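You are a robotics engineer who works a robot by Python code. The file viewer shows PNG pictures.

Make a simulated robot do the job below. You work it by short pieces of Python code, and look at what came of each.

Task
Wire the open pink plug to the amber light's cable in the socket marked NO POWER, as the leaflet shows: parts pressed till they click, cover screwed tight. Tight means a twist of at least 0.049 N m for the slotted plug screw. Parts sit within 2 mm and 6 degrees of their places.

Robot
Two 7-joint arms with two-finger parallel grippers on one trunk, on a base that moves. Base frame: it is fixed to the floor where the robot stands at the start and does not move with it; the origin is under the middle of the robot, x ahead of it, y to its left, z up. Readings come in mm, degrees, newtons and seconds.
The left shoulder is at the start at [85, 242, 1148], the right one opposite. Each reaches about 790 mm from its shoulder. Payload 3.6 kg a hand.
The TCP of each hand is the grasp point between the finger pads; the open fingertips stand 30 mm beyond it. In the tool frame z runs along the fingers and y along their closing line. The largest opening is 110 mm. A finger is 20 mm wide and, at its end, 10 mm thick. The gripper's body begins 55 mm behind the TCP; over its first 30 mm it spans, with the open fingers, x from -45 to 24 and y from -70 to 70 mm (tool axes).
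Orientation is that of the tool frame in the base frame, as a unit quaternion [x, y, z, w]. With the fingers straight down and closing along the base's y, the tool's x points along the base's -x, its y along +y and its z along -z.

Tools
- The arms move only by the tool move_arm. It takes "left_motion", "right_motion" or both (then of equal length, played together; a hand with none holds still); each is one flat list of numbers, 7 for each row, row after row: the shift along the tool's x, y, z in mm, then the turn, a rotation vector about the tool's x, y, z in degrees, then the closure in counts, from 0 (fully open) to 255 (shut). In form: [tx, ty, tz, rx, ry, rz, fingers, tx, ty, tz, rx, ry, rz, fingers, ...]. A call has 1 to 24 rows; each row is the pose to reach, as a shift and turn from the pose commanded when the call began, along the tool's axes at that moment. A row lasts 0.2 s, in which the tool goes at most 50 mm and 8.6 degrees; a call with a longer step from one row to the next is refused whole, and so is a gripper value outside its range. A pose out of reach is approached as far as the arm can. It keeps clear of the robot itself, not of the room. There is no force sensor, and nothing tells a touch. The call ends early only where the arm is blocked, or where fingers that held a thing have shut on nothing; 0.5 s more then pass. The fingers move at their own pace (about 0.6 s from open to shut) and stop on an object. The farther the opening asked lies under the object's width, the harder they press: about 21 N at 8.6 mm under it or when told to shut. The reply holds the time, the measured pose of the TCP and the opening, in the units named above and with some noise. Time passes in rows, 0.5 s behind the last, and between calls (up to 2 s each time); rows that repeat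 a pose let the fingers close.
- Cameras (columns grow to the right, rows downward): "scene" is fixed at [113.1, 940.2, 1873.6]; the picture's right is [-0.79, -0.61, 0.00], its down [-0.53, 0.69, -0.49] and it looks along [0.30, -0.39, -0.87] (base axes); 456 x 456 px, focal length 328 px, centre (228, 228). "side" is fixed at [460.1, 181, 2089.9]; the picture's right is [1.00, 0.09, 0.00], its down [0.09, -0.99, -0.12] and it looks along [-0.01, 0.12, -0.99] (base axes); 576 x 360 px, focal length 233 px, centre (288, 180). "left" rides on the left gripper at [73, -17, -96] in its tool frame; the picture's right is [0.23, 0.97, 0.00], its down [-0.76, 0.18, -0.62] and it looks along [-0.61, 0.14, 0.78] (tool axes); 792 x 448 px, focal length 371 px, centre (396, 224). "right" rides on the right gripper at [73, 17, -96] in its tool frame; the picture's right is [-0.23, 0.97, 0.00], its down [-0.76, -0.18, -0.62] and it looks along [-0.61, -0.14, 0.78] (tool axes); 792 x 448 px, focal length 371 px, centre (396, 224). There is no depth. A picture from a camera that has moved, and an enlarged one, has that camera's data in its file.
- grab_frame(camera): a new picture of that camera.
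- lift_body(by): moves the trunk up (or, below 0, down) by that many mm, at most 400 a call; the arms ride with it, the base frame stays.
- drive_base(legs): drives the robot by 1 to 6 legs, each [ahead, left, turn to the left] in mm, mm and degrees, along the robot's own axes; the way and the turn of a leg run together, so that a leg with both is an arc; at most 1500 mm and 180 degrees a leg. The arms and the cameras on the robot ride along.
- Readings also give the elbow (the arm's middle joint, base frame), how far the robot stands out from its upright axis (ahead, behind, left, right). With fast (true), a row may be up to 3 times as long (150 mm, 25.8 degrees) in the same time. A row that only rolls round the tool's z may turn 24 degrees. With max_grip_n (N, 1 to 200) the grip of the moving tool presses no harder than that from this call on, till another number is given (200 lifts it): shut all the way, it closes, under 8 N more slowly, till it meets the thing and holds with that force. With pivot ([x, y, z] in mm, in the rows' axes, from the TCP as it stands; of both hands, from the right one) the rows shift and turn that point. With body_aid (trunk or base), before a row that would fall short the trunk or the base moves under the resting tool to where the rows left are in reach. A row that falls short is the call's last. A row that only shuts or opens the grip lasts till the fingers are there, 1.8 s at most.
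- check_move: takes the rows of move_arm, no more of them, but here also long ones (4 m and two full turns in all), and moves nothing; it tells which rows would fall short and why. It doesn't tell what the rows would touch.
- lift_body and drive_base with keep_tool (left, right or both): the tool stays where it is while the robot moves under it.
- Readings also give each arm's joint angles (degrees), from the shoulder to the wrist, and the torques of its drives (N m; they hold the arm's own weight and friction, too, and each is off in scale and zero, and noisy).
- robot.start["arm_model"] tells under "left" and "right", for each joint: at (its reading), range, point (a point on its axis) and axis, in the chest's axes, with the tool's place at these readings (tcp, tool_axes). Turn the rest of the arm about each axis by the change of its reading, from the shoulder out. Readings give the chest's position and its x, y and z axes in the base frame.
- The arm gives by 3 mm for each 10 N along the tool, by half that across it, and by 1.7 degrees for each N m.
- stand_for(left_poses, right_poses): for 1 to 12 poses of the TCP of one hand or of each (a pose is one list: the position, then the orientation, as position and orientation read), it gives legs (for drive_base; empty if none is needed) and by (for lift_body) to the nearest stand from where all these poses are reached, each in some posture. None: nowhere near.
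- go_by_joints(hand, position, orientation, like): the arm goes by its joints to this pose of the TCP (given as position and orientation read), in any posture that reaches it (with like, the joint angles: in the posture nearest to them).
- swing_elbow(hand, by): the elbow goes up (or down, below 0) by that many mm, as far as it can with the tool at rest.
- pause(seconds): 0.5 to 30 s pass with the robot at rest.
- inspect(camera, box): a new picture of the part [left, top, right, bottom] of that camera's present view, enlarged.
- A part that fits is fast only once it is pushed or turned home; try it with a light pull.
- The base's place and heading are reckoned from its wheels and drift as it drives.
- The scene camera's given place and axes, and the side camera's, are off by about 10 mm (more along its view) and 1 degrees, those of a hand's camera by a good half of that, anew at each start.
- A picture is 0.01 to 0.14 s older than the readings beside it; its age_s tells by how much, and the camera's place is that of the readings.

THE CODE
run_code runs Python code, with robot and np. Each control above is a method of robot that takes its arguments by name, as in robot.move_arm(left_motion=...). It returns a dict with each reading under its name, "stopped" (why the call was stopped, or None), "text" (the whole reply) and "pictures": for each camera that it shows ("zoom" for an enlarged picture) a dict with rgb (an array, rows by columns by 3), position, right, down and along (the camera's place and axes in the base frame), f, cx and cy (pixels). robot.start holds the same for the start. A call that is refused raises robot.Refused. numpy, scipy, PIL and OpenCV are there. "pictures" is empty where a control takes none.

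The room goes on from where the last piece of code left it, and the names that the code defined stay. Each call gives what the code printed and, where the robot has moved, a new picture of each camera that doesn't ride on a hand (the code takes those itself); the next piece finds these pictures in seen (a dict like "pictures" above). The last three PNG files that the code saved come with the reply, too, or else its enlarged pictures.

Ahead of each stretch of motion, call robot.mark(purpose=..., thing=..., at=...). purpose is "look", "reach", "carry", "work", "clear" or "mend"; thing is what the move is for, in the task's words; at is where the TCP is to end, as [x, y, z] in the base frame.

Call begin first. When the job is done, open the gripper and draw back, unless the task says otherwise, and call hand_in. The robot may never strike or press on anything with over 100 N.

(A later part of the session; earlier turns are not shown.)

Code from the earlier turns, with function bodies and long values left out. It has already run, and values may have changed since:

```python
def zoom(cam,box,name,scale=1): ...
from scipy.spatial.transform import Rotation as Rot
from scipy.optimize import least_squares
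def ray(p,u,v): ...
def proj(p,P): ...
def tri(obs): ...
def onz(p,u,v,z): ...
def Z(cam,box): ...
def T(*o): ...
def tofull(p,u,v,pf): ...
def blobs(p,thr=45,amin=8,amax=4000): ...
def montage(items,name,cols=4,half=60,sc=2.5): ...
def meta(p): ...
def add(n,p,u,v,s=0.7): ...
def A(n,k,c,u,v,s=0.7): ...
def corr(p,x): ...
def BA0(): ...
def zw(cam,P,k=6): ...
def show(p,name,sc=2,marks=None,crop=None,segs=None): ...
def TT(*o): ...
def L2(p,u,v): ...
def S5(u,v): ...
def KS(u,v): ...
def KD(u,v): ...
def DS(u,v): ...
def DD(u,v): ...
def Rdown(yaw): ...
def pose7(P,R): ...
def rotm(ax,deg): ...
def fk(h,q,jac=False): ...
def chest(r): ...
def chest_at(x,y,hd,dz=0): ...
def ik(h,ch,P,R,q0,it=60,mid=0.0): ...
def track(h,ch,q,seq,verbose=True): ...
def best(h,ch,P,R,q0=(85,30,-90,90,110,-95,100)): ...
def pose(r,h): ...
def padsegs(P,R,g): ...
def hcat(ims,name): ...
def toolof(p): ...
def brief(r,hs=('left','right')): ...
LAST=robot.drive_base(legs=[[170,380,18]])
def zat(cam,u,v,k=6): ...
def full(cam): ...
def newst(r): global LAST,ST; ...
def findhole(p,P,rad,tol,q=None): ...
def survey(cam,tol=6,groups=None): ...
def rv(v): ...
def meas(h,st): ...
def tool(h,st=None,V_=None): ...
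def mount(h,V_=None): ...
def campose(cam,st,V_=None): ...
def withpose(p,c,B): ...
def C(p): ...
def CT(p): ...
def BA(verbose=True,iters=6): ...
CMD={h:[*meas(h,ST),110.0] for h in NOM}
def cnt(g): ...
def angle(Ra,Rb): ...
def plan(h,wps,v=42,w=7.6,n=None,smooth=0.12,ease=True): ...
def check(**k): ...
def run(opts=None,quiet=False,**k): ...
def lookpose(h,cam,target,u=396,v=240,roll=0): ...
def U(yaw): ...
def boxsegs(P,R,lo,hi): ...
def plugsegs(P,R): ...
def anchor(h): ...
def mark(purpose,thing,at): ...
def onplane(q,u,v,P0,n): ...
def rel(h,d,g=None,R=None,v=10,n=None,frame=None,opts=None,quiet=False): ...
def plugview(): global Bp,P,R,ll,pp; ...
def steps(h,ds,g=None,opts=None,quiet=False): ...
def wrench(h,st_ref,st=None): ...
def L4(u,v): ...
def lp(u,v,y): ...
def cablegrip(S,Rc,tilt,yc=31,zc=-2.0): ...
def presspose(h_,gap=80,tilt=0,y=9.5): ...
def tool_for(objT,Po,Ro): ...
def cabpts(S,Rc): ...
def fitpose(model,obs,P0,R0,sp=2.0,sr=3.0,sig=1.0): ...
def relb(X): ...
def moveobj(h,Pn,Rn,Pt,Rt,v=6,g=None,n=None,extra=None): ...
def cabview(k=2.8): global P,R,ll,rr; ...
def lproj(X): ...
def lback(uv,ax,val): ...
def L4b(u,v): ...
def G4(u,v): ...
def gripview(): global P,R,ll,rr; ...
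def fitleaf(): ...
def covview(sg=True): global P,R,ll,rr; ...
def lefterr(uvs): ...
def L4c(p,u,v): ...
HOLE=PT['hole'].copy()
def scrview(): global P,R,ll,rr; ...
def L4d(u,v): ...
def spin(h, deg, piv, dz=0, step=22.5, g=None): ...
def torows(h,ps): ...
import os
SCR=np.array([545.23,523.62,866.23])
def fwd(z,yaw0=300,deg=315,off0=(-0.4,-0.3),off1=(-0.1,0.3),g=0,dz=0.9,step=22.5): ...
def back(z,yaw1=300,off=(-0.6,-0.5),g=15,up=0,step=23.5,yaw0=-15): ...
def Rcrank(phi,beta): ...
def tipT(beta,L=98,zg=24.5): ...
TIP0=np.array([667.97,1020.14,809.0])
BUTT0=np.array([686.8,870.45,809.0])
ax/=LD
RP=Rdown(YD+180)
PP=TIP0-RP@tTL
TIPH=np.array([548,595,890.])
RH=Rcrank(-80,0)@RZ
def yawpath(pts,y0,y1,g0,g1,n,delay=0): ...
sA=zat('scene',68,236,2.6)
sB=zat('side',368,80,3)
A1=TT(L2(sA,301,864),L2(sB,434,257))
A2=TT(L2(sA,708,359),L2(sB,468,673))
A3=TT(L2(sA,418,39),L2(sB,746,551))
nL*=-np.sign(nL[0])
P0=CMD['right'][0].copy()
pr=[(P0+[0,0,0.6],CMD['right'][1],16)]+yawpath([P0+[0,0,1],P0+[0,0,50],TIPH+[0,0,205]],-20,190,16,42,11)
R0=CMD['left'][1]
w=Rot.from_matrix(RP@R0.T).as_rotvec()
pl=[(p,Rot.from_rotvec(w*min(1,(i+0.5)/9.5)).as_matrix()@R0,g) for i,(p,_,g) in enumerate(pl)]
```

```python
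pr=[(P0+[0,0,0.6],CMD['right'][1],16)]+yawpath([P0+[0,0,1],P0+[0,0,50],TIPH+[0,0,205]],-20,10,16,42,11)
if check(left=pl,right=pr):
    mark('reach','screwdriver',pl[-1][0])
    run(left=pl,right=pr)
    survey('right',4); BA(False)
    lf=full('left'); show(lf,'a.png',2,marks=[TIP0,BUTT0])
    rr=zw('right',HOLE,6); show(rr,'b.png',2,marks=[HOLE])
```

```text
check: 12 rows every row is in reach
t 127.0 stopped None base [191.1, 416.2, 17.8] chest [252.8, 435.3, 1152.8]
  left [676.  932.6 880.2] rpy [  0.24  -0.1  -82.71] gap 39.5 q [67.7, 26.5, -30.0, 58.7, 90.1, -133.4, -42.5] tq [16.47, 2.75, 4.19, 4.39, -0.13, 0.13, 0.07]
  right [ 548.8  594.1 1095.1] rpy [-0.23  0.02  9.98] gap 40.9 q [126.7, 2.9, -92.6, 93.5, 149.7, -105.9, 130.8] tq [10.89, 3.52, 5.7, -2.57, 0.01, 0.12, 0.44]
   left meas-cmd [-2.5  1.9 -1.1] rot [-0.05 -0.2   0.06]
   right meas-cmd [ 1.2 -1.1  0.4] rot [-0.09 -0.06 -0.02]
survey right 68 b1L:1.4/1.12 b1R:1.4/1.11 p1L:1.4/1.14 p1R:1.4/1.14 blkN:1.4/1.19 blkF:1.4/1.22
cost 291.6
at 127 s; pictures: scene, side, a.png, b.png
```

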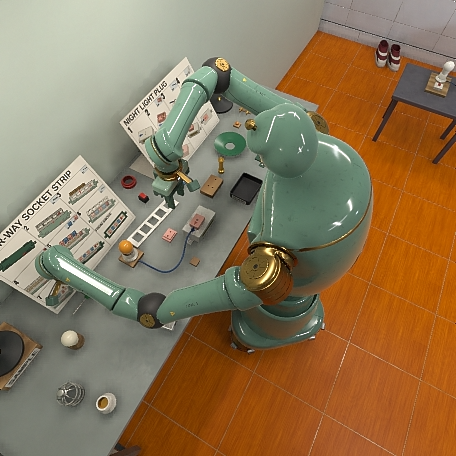

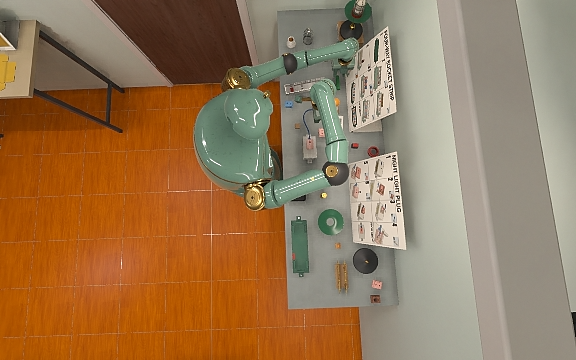

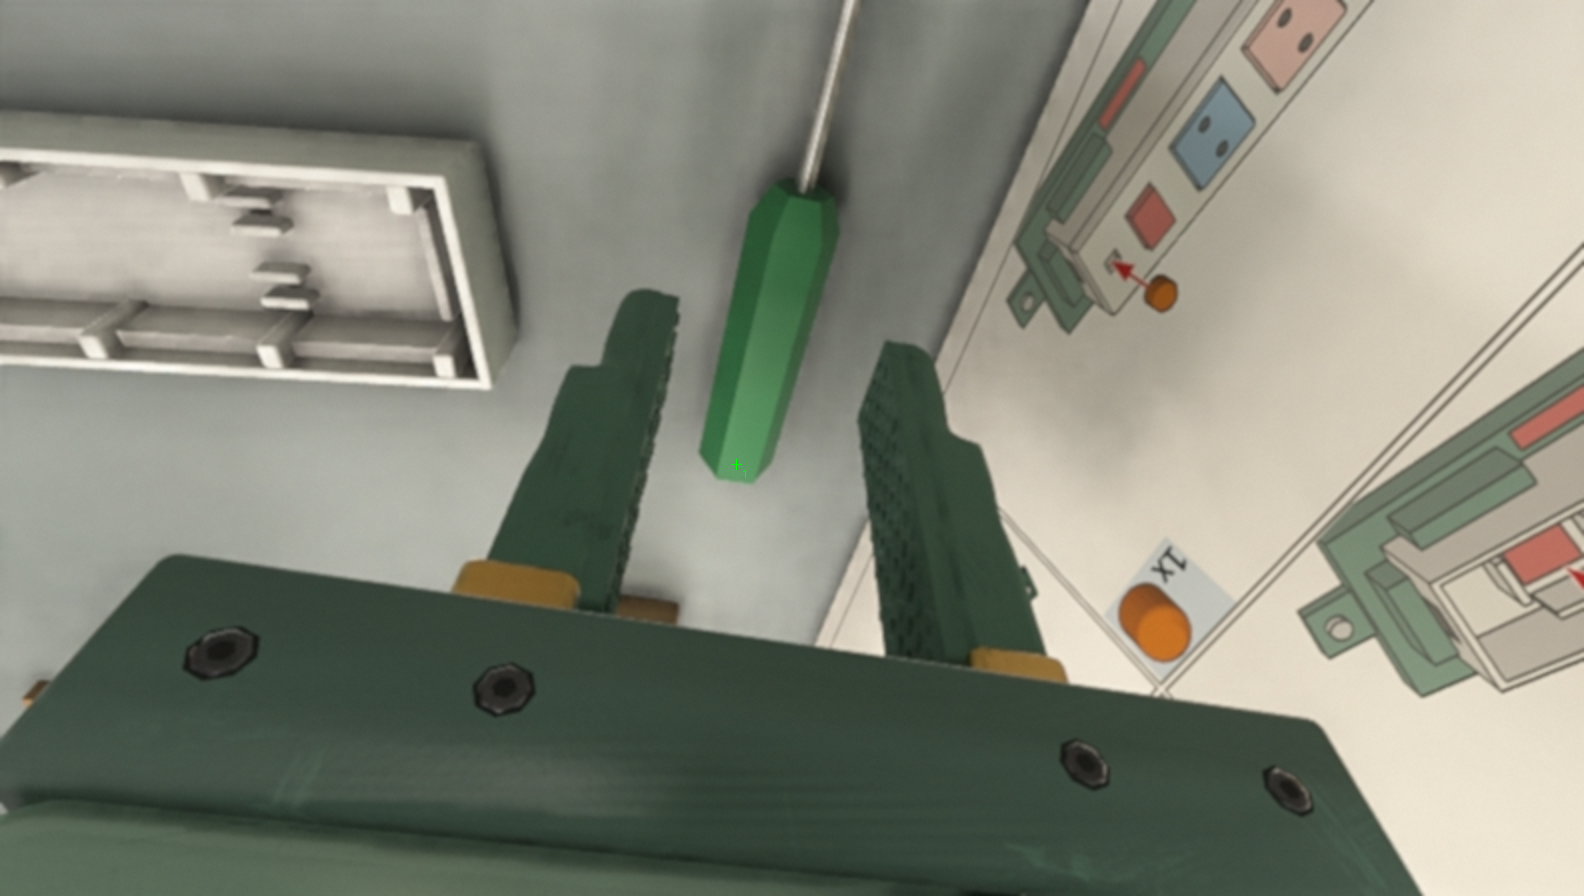

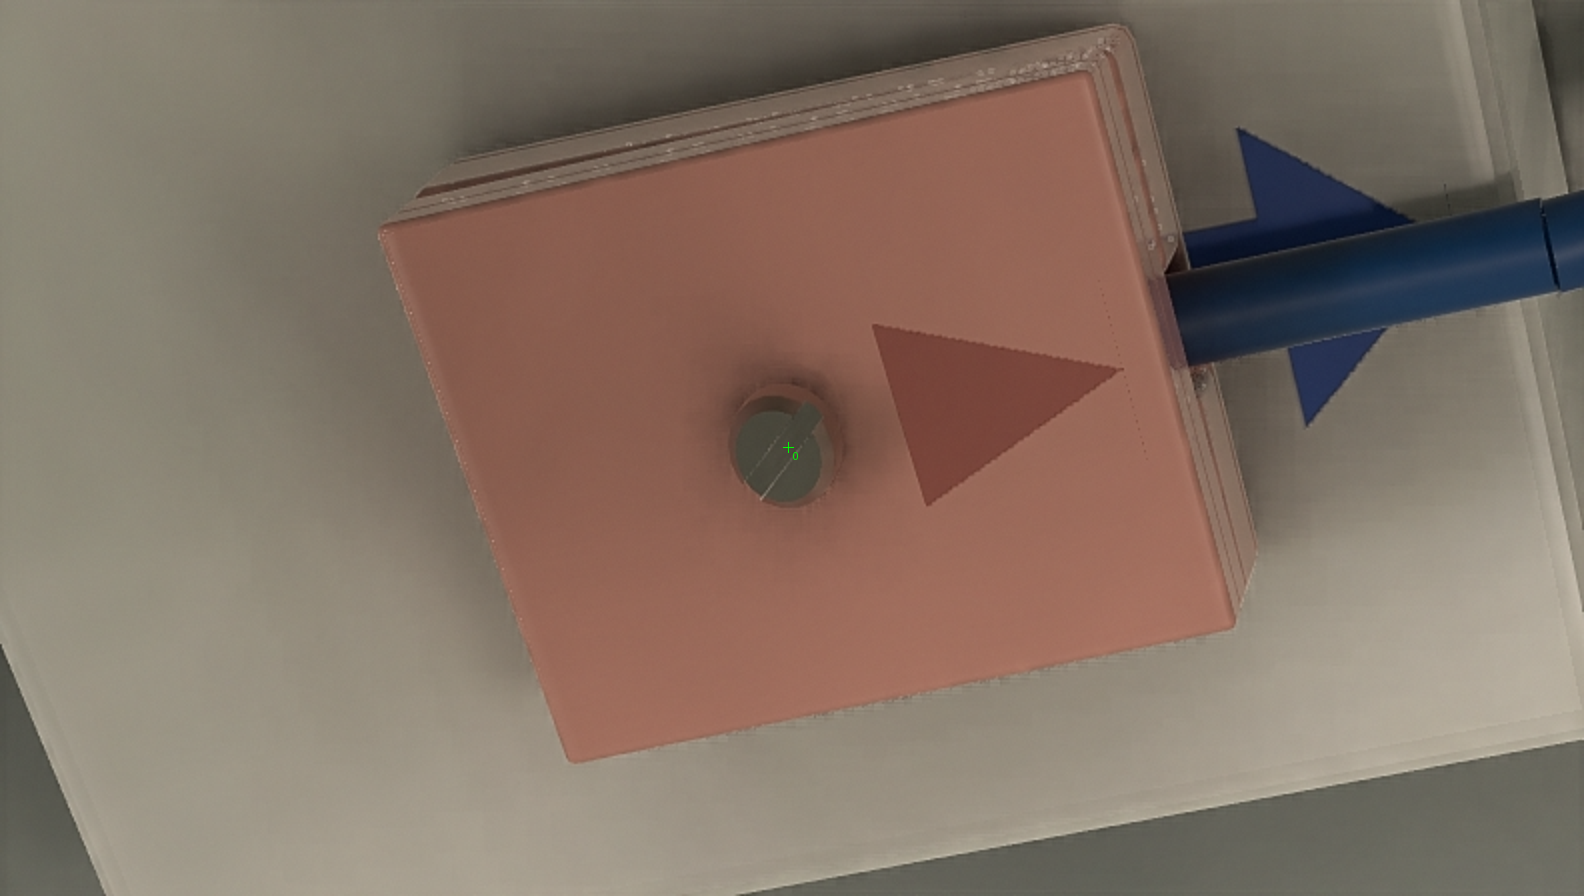

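```python
SCR[2]=864.35
e=onz(C(rr),816/2,430/2,SCR[2])-onz(C(rr),761/2,499/2,SCR[2]); print('slot yaw',np.degrees(np.arctan2(e[1],e[0]))%180, onz(C(rr),779/2,457/2,SCR[2]))
def drvsegs(tip,a,w,af=19.0,L=150.9,s0=0,s1=75):
    n=np.cross(a,w); r=af/np.sqrt(3); S=[]
    hexp=lambda s:[tip-a*(L-s)+r*(np.cos(k*np.pi/3)*w+np.sin(k*np.pi/3)*n) for k in range(6)]
    A,B=hexp(s0),hexp(s1)
    for k in range(6): S+=[(A[k],B[k]),(A[k],A[k-1]),(B[k],B[k-1])]
    S+=[(tip,tip-a*66),(tip-2.1*w,tip+2.1*w)]
    return S
W0=np.cross([0,0,1.],ax)
lz=zat('left',385,150,1.6); show(lz,'a.png',2,segs=drvsegs(TIP0,ax,W0)); os.remove('b.png')
print(tool('left')[0],CMD['left'][0])
```

```text
slot yaw 132.01504757221988 [545.264 523.677 864.35 ]
[676.655 932.715 879.368] [679.203 930.844 880.5  ]
at 127 s; pictures: a.png
```

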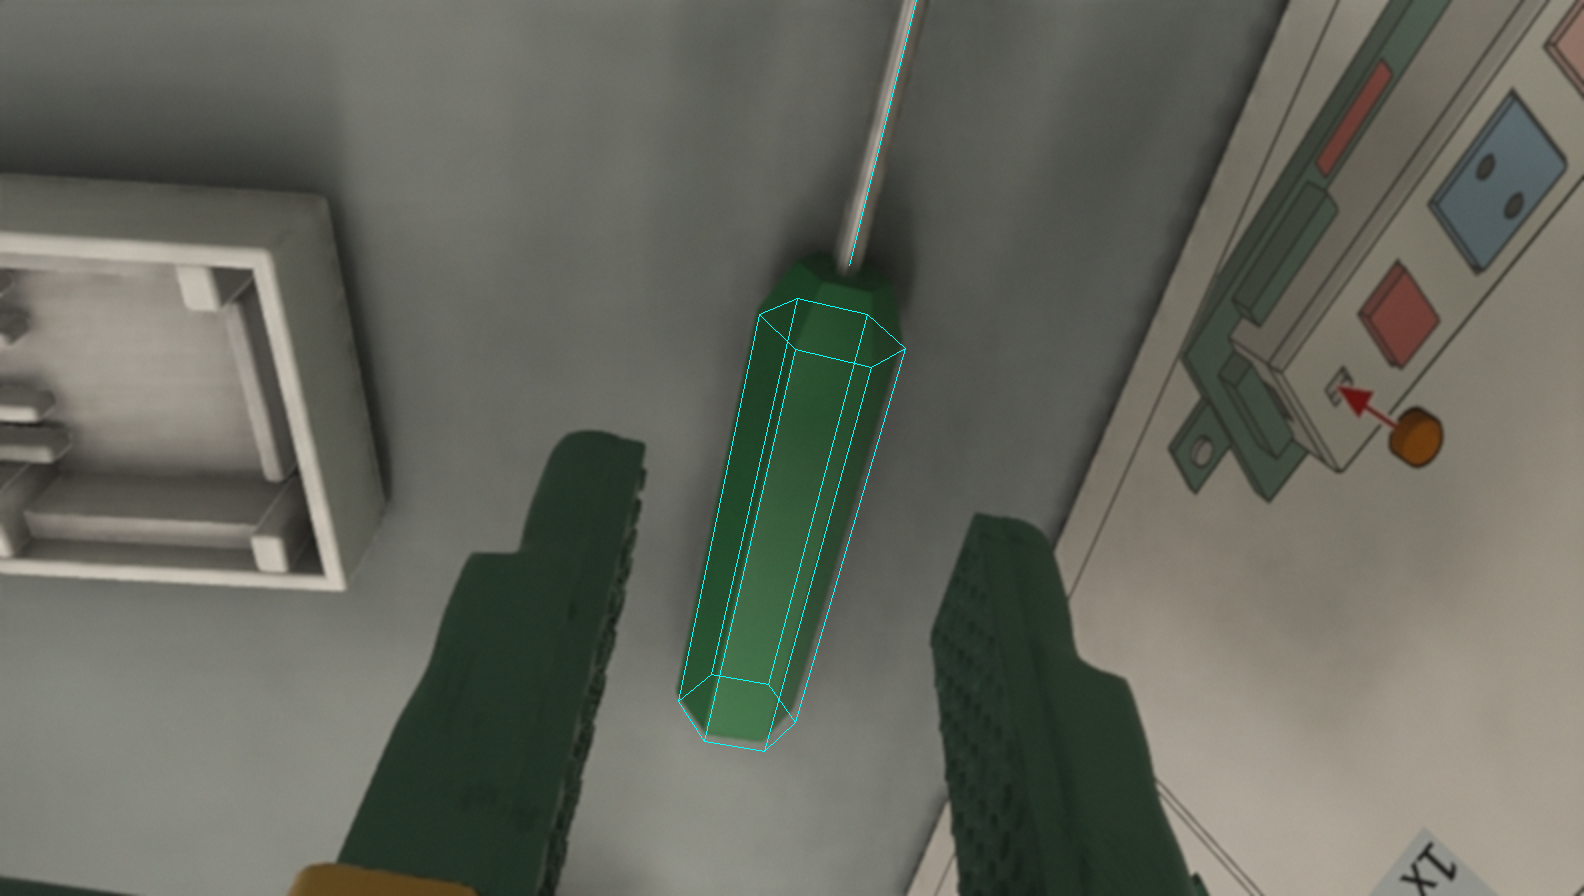

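```python
anchor('left')
PP=PP+[-0.4,0.5,-0.2]
pl=plan('left',[(PP,RP,32)],v=20)+[(PP,RP,0)]
mark('reach','screwdriver',PP)
run(left=pl); BA(False)
PPICK=tool('left'); print(PPICK[0])
lz=zat('left',395,140,1.6); show(lz,'a.png',2,segs=drvsegs(TIP0,ax,W0))
```

```text
t 129.4 stopped None base [191.1, 416.2, 17.8] chest [252.9, 435.4, 1152.8]
  left [678.3 929.3 834.9] rpy [  0.     0.   -82.71] gap 20.8 q [65.3, 24.8, -31.0, 53.8, 82.2, -122.9, -50.5] tq [16.81, 2.59, 3.98, 4.12, 0.03, -0.03, 0.03]
   left meas-cmd [ 0.4 -1.2  1.8] rot [-0.09 -0.07  0.1 ]
cost 291.6
[679.175 930.096 834.11 ]
at 129 s; pictures: scene, side, a.png
```

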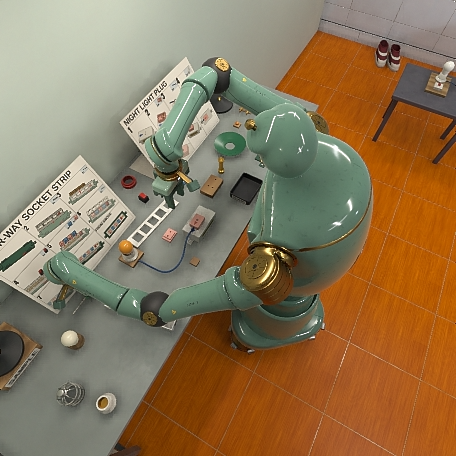

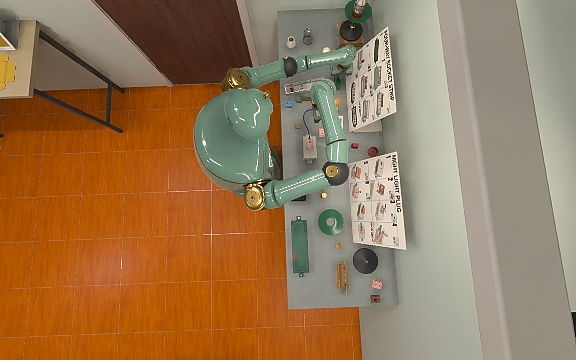

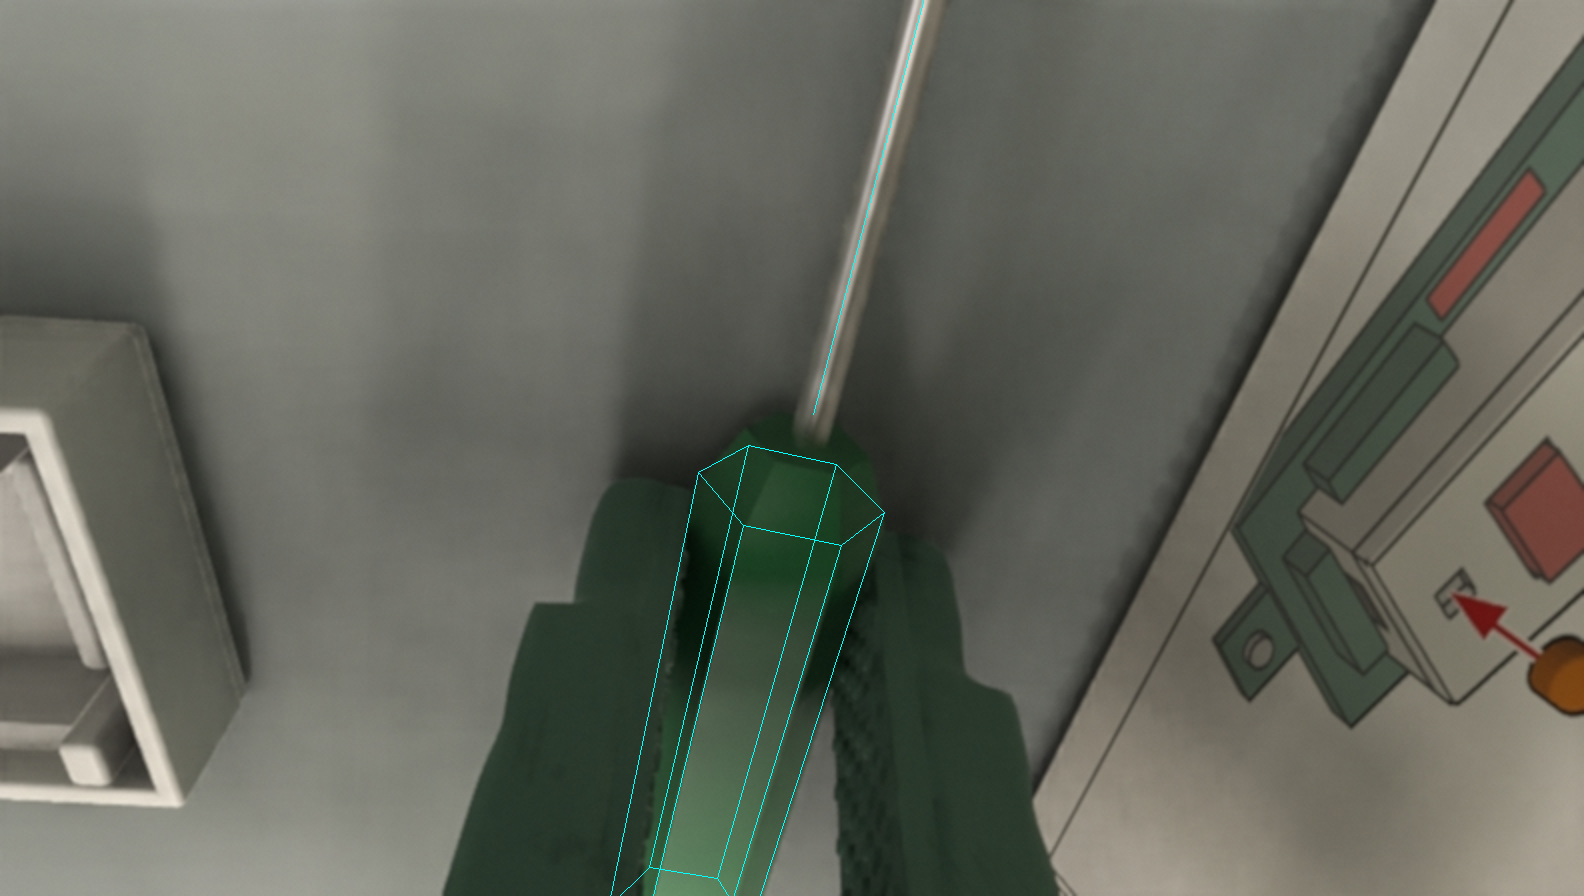

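```python
tTL=PPICK[1].T@(TIP0-PPICK[0]); tTL[1]=0; print(tTL)
Pr,Rr=tool('right'); TIPH=np.array([Pr[0],Pr[1],893.]); PH=TIPH-RH@tTL
pl=plan('left',[(PP+[-3,0,45],None,None,30),([610,875,950],None,None),([555,760,983],None,None),(PH+[-5,30,0],None,None),(PH,None,None,20)],v=34)
R0=RP; w=Rot.from_matrix(RH@R0.T).as_rotvec(); n=len(pl)
pl=[(p,Rot.from_rotvec(w*np.clip((i-1)/11.5,0,1)).as_matrix()@R0,g) for i,(p,_,g) in enumerate(pl)]
for p,R_,g in pl: print(p.round(0),'tip',(p+R_@tTL).round(0),'butt',(p+R_@(tTL-[151,0,0])).round(0),'cam',(p+R_@[73,-17,-96]).round(0))
PLOUT=pl; print(angle(pl[-1][1],RH)); check(left=pl)
```

```text
[90.782  0.    24.949]
[678. 931. 847.] tip [ 667. 1021.  822.] butt [685. 872. 822.] cam [ 652. 1002.  943.]
[672. 928. 874.] tip [ 661. 1018.  849.] butt [680. 868. 849.] cam [646. 998. 970.]
[658. 916. 897.] tip [ 647. 1002.  860.] butt [666. 853. 881.] cam [630. 998. 982.]
[639. 899. 918.] tip [628. 980. 870.] butt [647. 835. 911.] cam [609. 993. 991.]
[620. 882. 939.] tip [610. 955. 880.] butt [629. 818. 940.] cam [588. 984. 998.]
[603. 860. 953.] tip [595. 924. 885.] butt [612. 796. 963.] cam [570. 969. 997.]
[589. 832. 962.] tip [582. 886. 886.] butt [598. 770. 981.] cam [555. 945. 991.]
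[576. 803. 971.] tip [570. 846. 887.] butt [584. 744. 998.] cam [541. 919. 983.]
[562. 774. 978.] tip [558. 806. 890.] butt [ 571.  720. 1013.] cam [527. 891. 974.]
[553. 744. 983.] tip [551. 763. 891.] butt [ 561.  694. 1025.] cam [518. 858. 962.]
[548. 711. 983.] tip [548. 718. 889.] butt [ 555.  668. 1032.] cam [513. 822. 947.]
[544. 679. 984.] tip [545. 673. 890.] butt [ 550.  642. 1037.] cam [509. 783. 932.]
[542. 650. 984.] tip [545. 631. 891.] butt [ 547.  621. 1042.] cam [508. 746. 917.]
[543. 628. 984.] tip [548. 603. 893.] butt [ 548.  603. 1044.] cam [510. 719. 911.]
[545. 618. 984.] tip [549. 594. 893.] butt [ 549.  594. 1044.] cam [512. 710. 911.]
8.892609999171227e-15
check: 15 rows every row is in reach
at 129 s; pictures: scene, side
```

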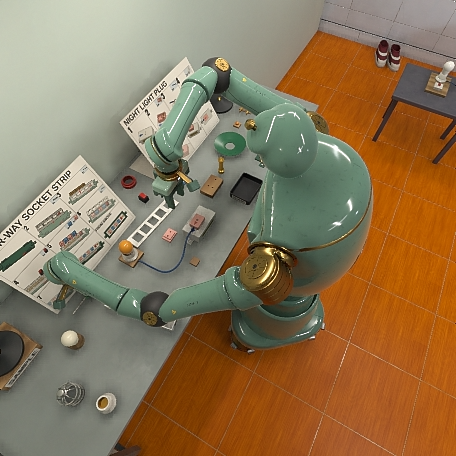

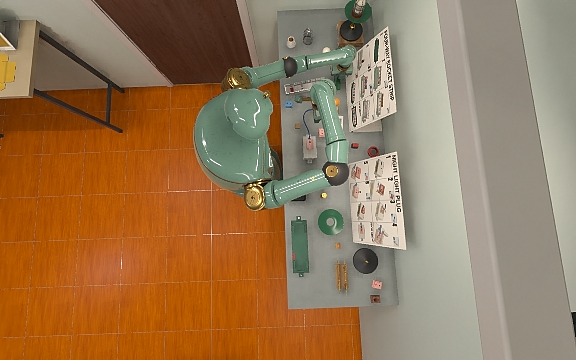

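```python
mark('carry','screwdriver',PH)
run(left=pl); survey('right',4); BA(False)
def drvL():
    Pl,Rl=tool('left'); return Pl+Rl@tTL,Rl[:,0],Rl[:,1]
t,a,w_=drvL(); Pr,Rr=tool('right'); print('butt in right tool',Rr.T@(t-151*a-Pr),'axis',Rr.T@a,'w',Rr.T@w_)
rr=zw('right',t-110*a,2); show(rr,'a.png',2,segs=drvsegs(t,a,w_))
ll=zw('left',t-135*a,2); show(ll,'b.png',2,segs=drvsegs(t,a,w_))
```

```text
t 132.8 stopped None base [191.1, 416.2, 17.8] chest [252.7, 435.2, 1153.1]
  left [547.  616.6 986.7] rpy [173.54 -89.71 106.16] gap 20.8 q [21.9, 15.5, -6.5, 113.0, 138.4, -102.5, -26.4] tq [9.26, 1.06, 2.33, 5.04, 0.77, 0.92, 0.09]
   left meas-cmd [ 1.5 -2.5  2.8] rot [-0.2  -0.09 -0.28]
survey right 70 b1L:1.3/1.13 b1R:1.4/1.12 p1L:1.3/1.14 blkN:1.3/1.18 blkF:1.3/1.23
cost 296.3
butt in right tool [-1.71  -2.686 47.631] axis [-0.001 -0.003  1.   ] w [-1.    -0.003 -0.001]
at 133 s; pictures: scene, side, a.png, b.png
```

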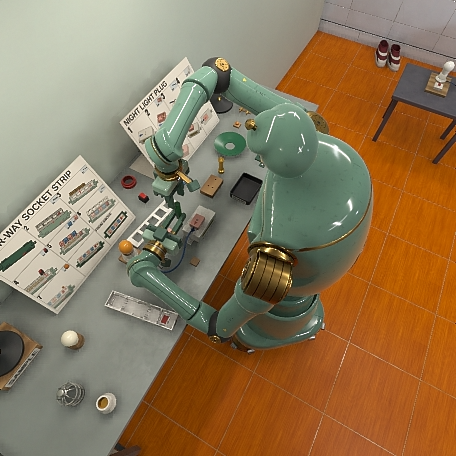

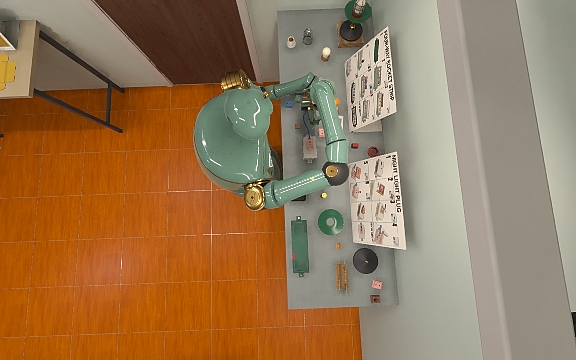

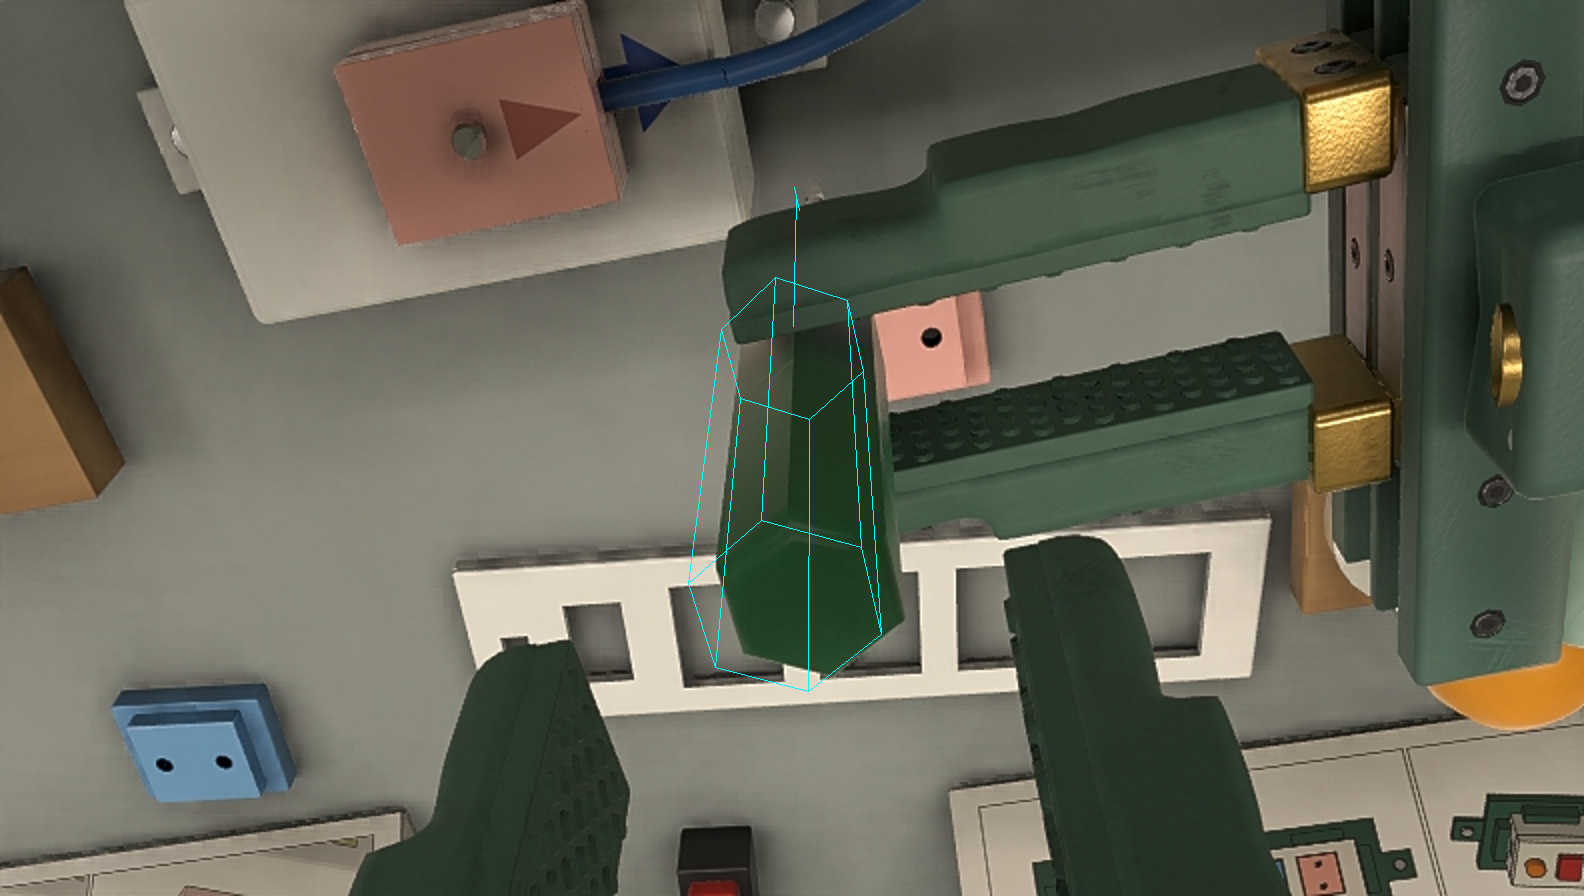

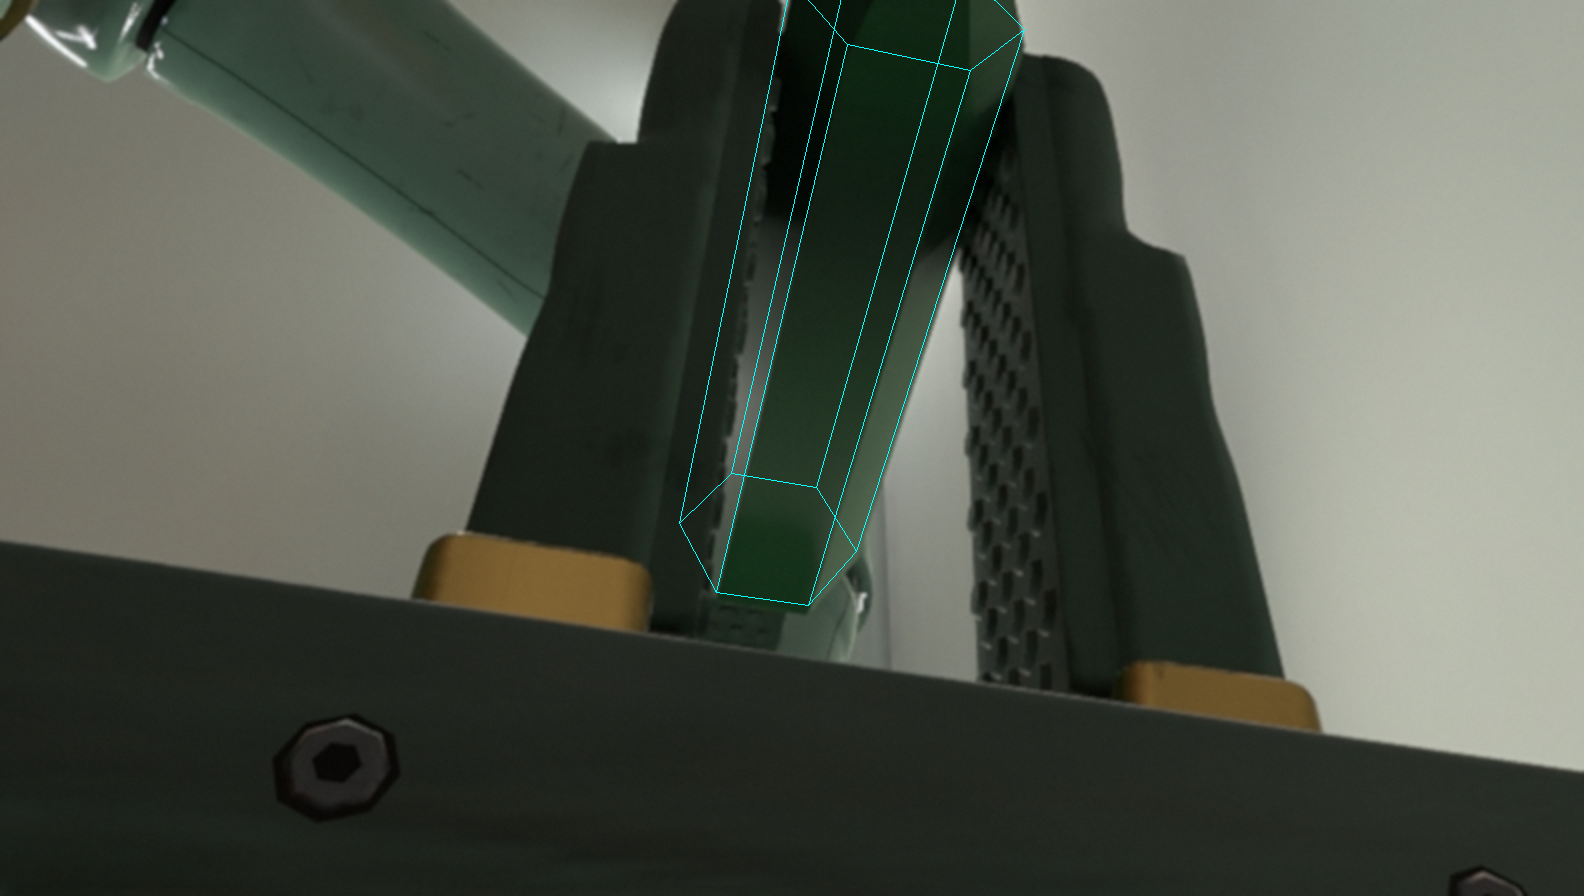

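```python
rz=zw('right',t-135*a,5); q=dict(rz); q['rgb']=np.clip(255*(np.asarray(rz['rgb'])/255.)**0.6,0,255); show(q,'a.png',2); os.remove('b.png')
```

```text
at 133 s; pictures: a.png
```

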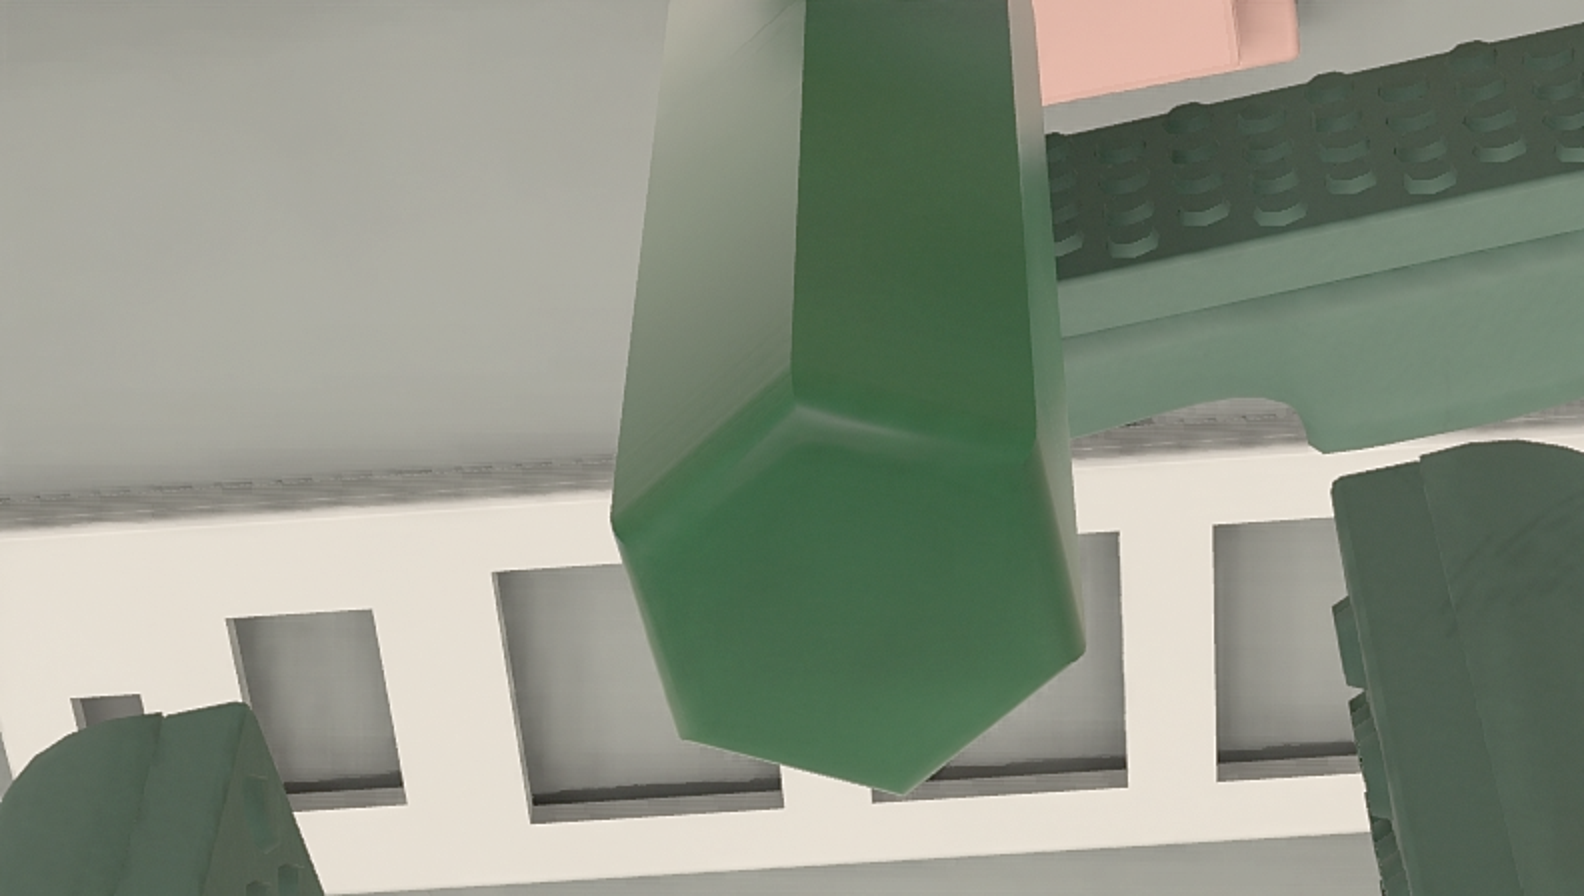

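```python
ct=CT(rz)
cor={0:(792,375),1:(1035,440),2:(1086,652),5:(612,520)}; edg={0:(806,0),1:(1008,0),2:(1032,0),5:(669,0)}
def f(x,af):
    Rr_=rv(x[3:6]); r=af/np.sqrt(3); res=[]
    for k in cor:
        c=x[:3]+Rr_@[r*np.cos(k*np.pi/3),r*np.sin(k*np.pi/3),0]; u=proj(ct,c); res+=list(u-np.array(cor[k])/2)
        d=proj(ct,c+Rr_@[0,0,40])-u; d/=np.linalg.norm(d); e=np.array(edg[k])/2-u; res.append(2*(d[0]*e[1]-d[1]*e[0]))
    return np.r_[res,x[3]/3,x[4]/0.3]
for af in (18.7,19.05):
    s=least_squares(f,[-1.7,0,51,0,0,0],args=(af,)); print(af,s.x.round(2),s.fun.round(1))
print(tool('left')[0]-CMD['left'][0])
```

```text
18.7 [-1.39  0.2  49.24 -0.34  0.51  0.14] [ 0.1 -2.4 -0.8  0.8 -0.6  0.7 -1.   0.4  0.2 -0.6  2.5 -0.5 -0.1  1.7]
19.05 [-2.88 -0.16 51.91 -0.34  0.51  0.14] [ 0.1 -2.4 -0.8  0.8 -0.6  0.7 -1.   0.4  0.2 -0.6  2.5 -0.5 -0.1  1.7]
[ 1.482 -2.49   2.777]
at 133 s; pictures: none, as the robot has not moved
```

```python
P0,R0,_=CMD['right']; PG=P0+R0@[-1.8,0.2,60]
pr=plan('right',[(P0+R0@[-1.8,0.2,15],None,36),(PG,None,30)],v=20)+[(PG,R0,0)]
mark('reach','screwdriver',PG)
run(right=pr); survey('right',4); BA(False)
brief(LAST,['left'])
rz=zat('right',415,190,2.2); q=dict(rz); q['rgb']=np.clip(255*(np.asarray(rz['rgb'])/255.)**0.7,0,255)
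Pr,Rr=tool('right'); show(q,'a.png',2,segs=drvsegs(Pr+Rr@[0,0,141],Rr[:,2],Rr[:,0]))
s6=zw('scene',PG-[0,0,40],5); show(s6,'b.png',2)
```

```text
t 134.6 stopped None base [191.1, 416.2, 17.8] chest [252.7, 435.3, 1153.1]
  right [ 550.2  596.4 1034.4] rpy [-0.09  0.24  9.87] gap 21.2 q [120.1, 2.7, -96.1, 96.8, 140.0, -99.9, 130.6] tq [12.28, 1.46, 6.42, -2.88, -0.09, -0.05, 0.36]
   right meas-cmd [ 0.8 -0.  -0.2] rot [-0.28  0.18 -0.11]
survey right 71 b1L:0.7/1.14 b1R:0.8/1.12 blkN:0.9/1.19 blkF:0.9/1.24
cost 298.1
t 134.6 stopped None base [191.1, 416.2, 17.8] chest [252.7, 435.3, 1153.1]
solution.py:74: UserWarning: Gimbal lock detected. Setting third angle to zero since it is not possible to uniquely determine all angles.
  left [545.6 616.9 986.2] rpy [-80.13 -90.     0.  ] gap 20.8 q [22.0, 15.6, -6.5, 113.0, 138.4, -102.5, -26.3] tq [8.91, 0.26, 2.28, 5.08, 0.97, 0.85, 0.0]
at 135 s; pictures: scene, side, a.png, b.png
```

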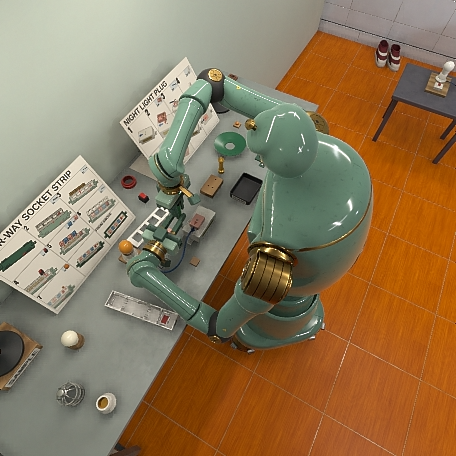

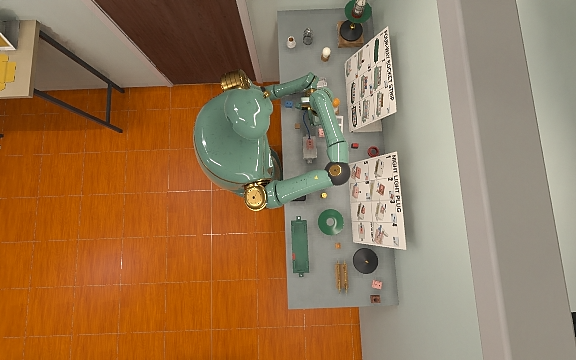

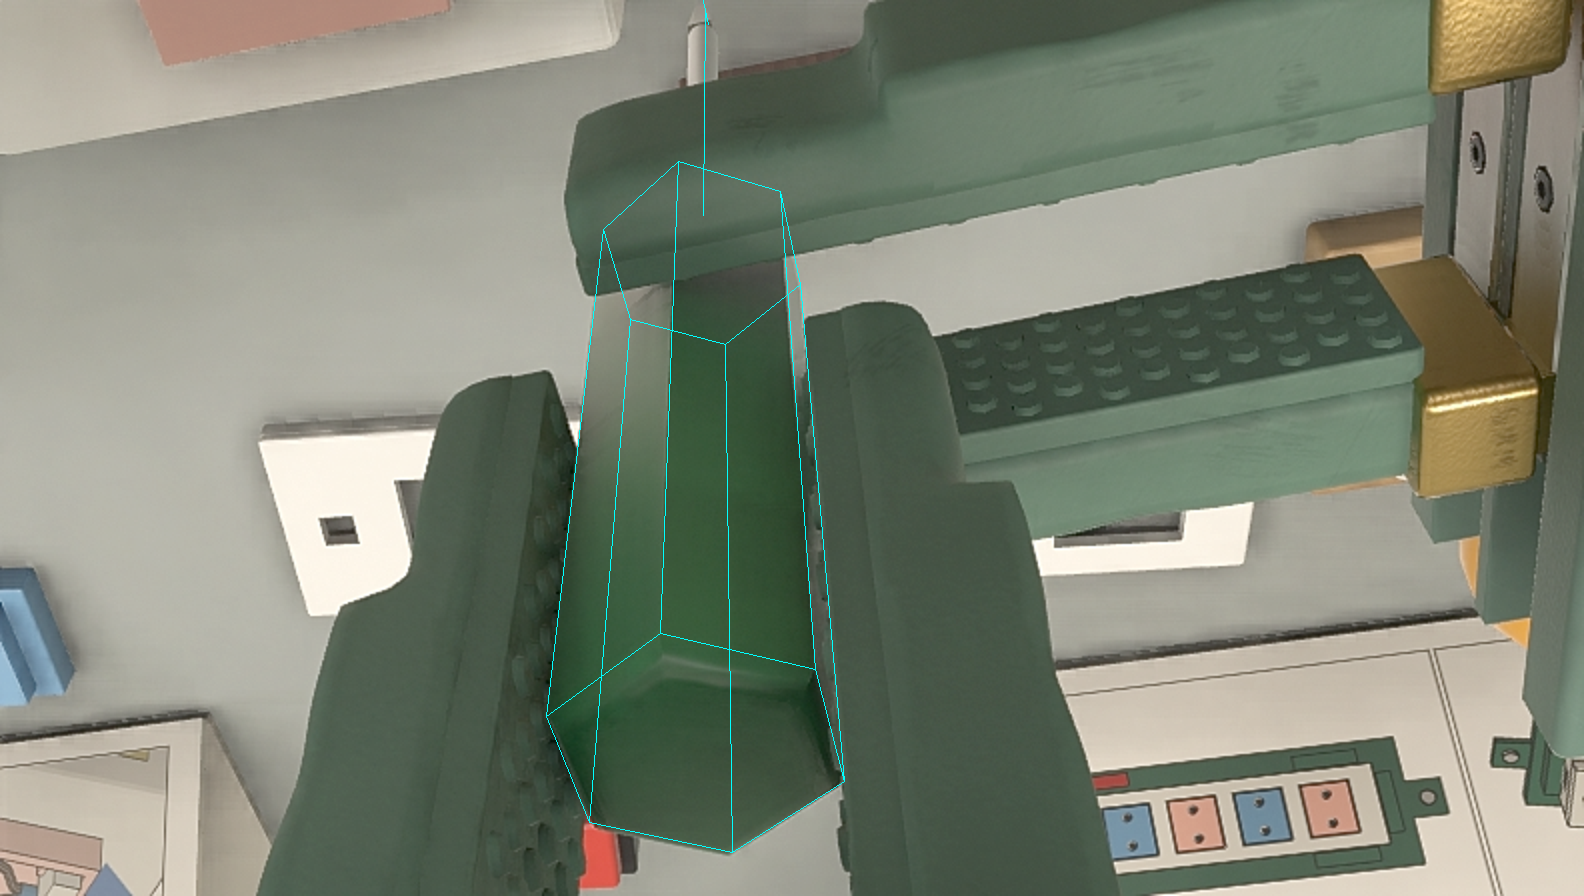

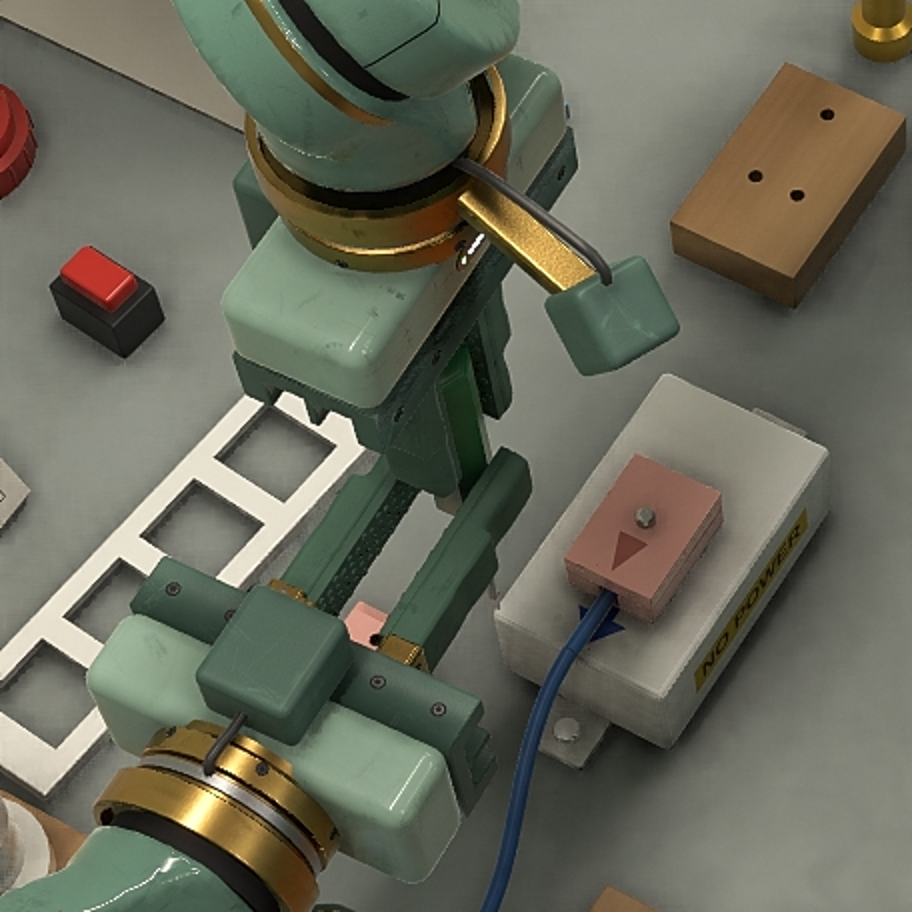

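```python
print(LAST['text'])
rz=zat('right',415,215,4); q=dict(rz); q['rgb']=np.clip(255*(np.asarray(rz['rgb'])/255.)**0.7,0,255); show(q,'a.png',2)
s6=zw('scene',PG-[0,0,20],6); q=dict(s6); q['rgb']=np.clip(255*(np.asarray(s6['rgb'])/255.)**0.7,0,255); show(q,'b.png',5,crop=(138,138,318,318))
```

```text
clock: 134.6
left_position: [545.6, 616.9, 986.2]
left_orientation: [0.455, 0.541, -0.455, 0.541]
left_finger_gap: 20.8
left_joint angles: [22.0, 15.6, -6.5, 113.0, 138.4, -102.5, -26.3]
left_joint torques: [8.91, 0.26, 2.28, 5.08, 0.97, 0.85, 0.0]
left_elbow: [257.1, 776.9, 860.3]
right_position: [550.2, 596.4, 1034.4]
right_orientation: [-0.086, 0.996, -0.001, -0.002]
right_finger_gap: 21.2
right_joint angles: [120.1, 2.7, -96.1, 96.8, 140.0, -99.9, 130.6]
right_joint torques: [12.28, 1.46, 6.42, -2.88, -0.09, -0.05, 0.36]
right_elbow: [622.0, 317.9, 1251.4]
right joints allow a turn about the tool's z of: [70.0, -340.0]
trunk travel left (down, up): [-265.0, 498.0]
robot x, y, heading: [191.1, 416.2, 17.8]
stands out: [488.0, 321.0, 384.0, 301.0]
chest position: [252.7, 435.3, 1153.1]
chest axes: [[0.9357, 0.3027, -0.181], [-0.3078, 0.9515, -0.0001], [0.1722, 0.0558, 0.9835]]
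at 135 s; pictures: a.png, b.png
```

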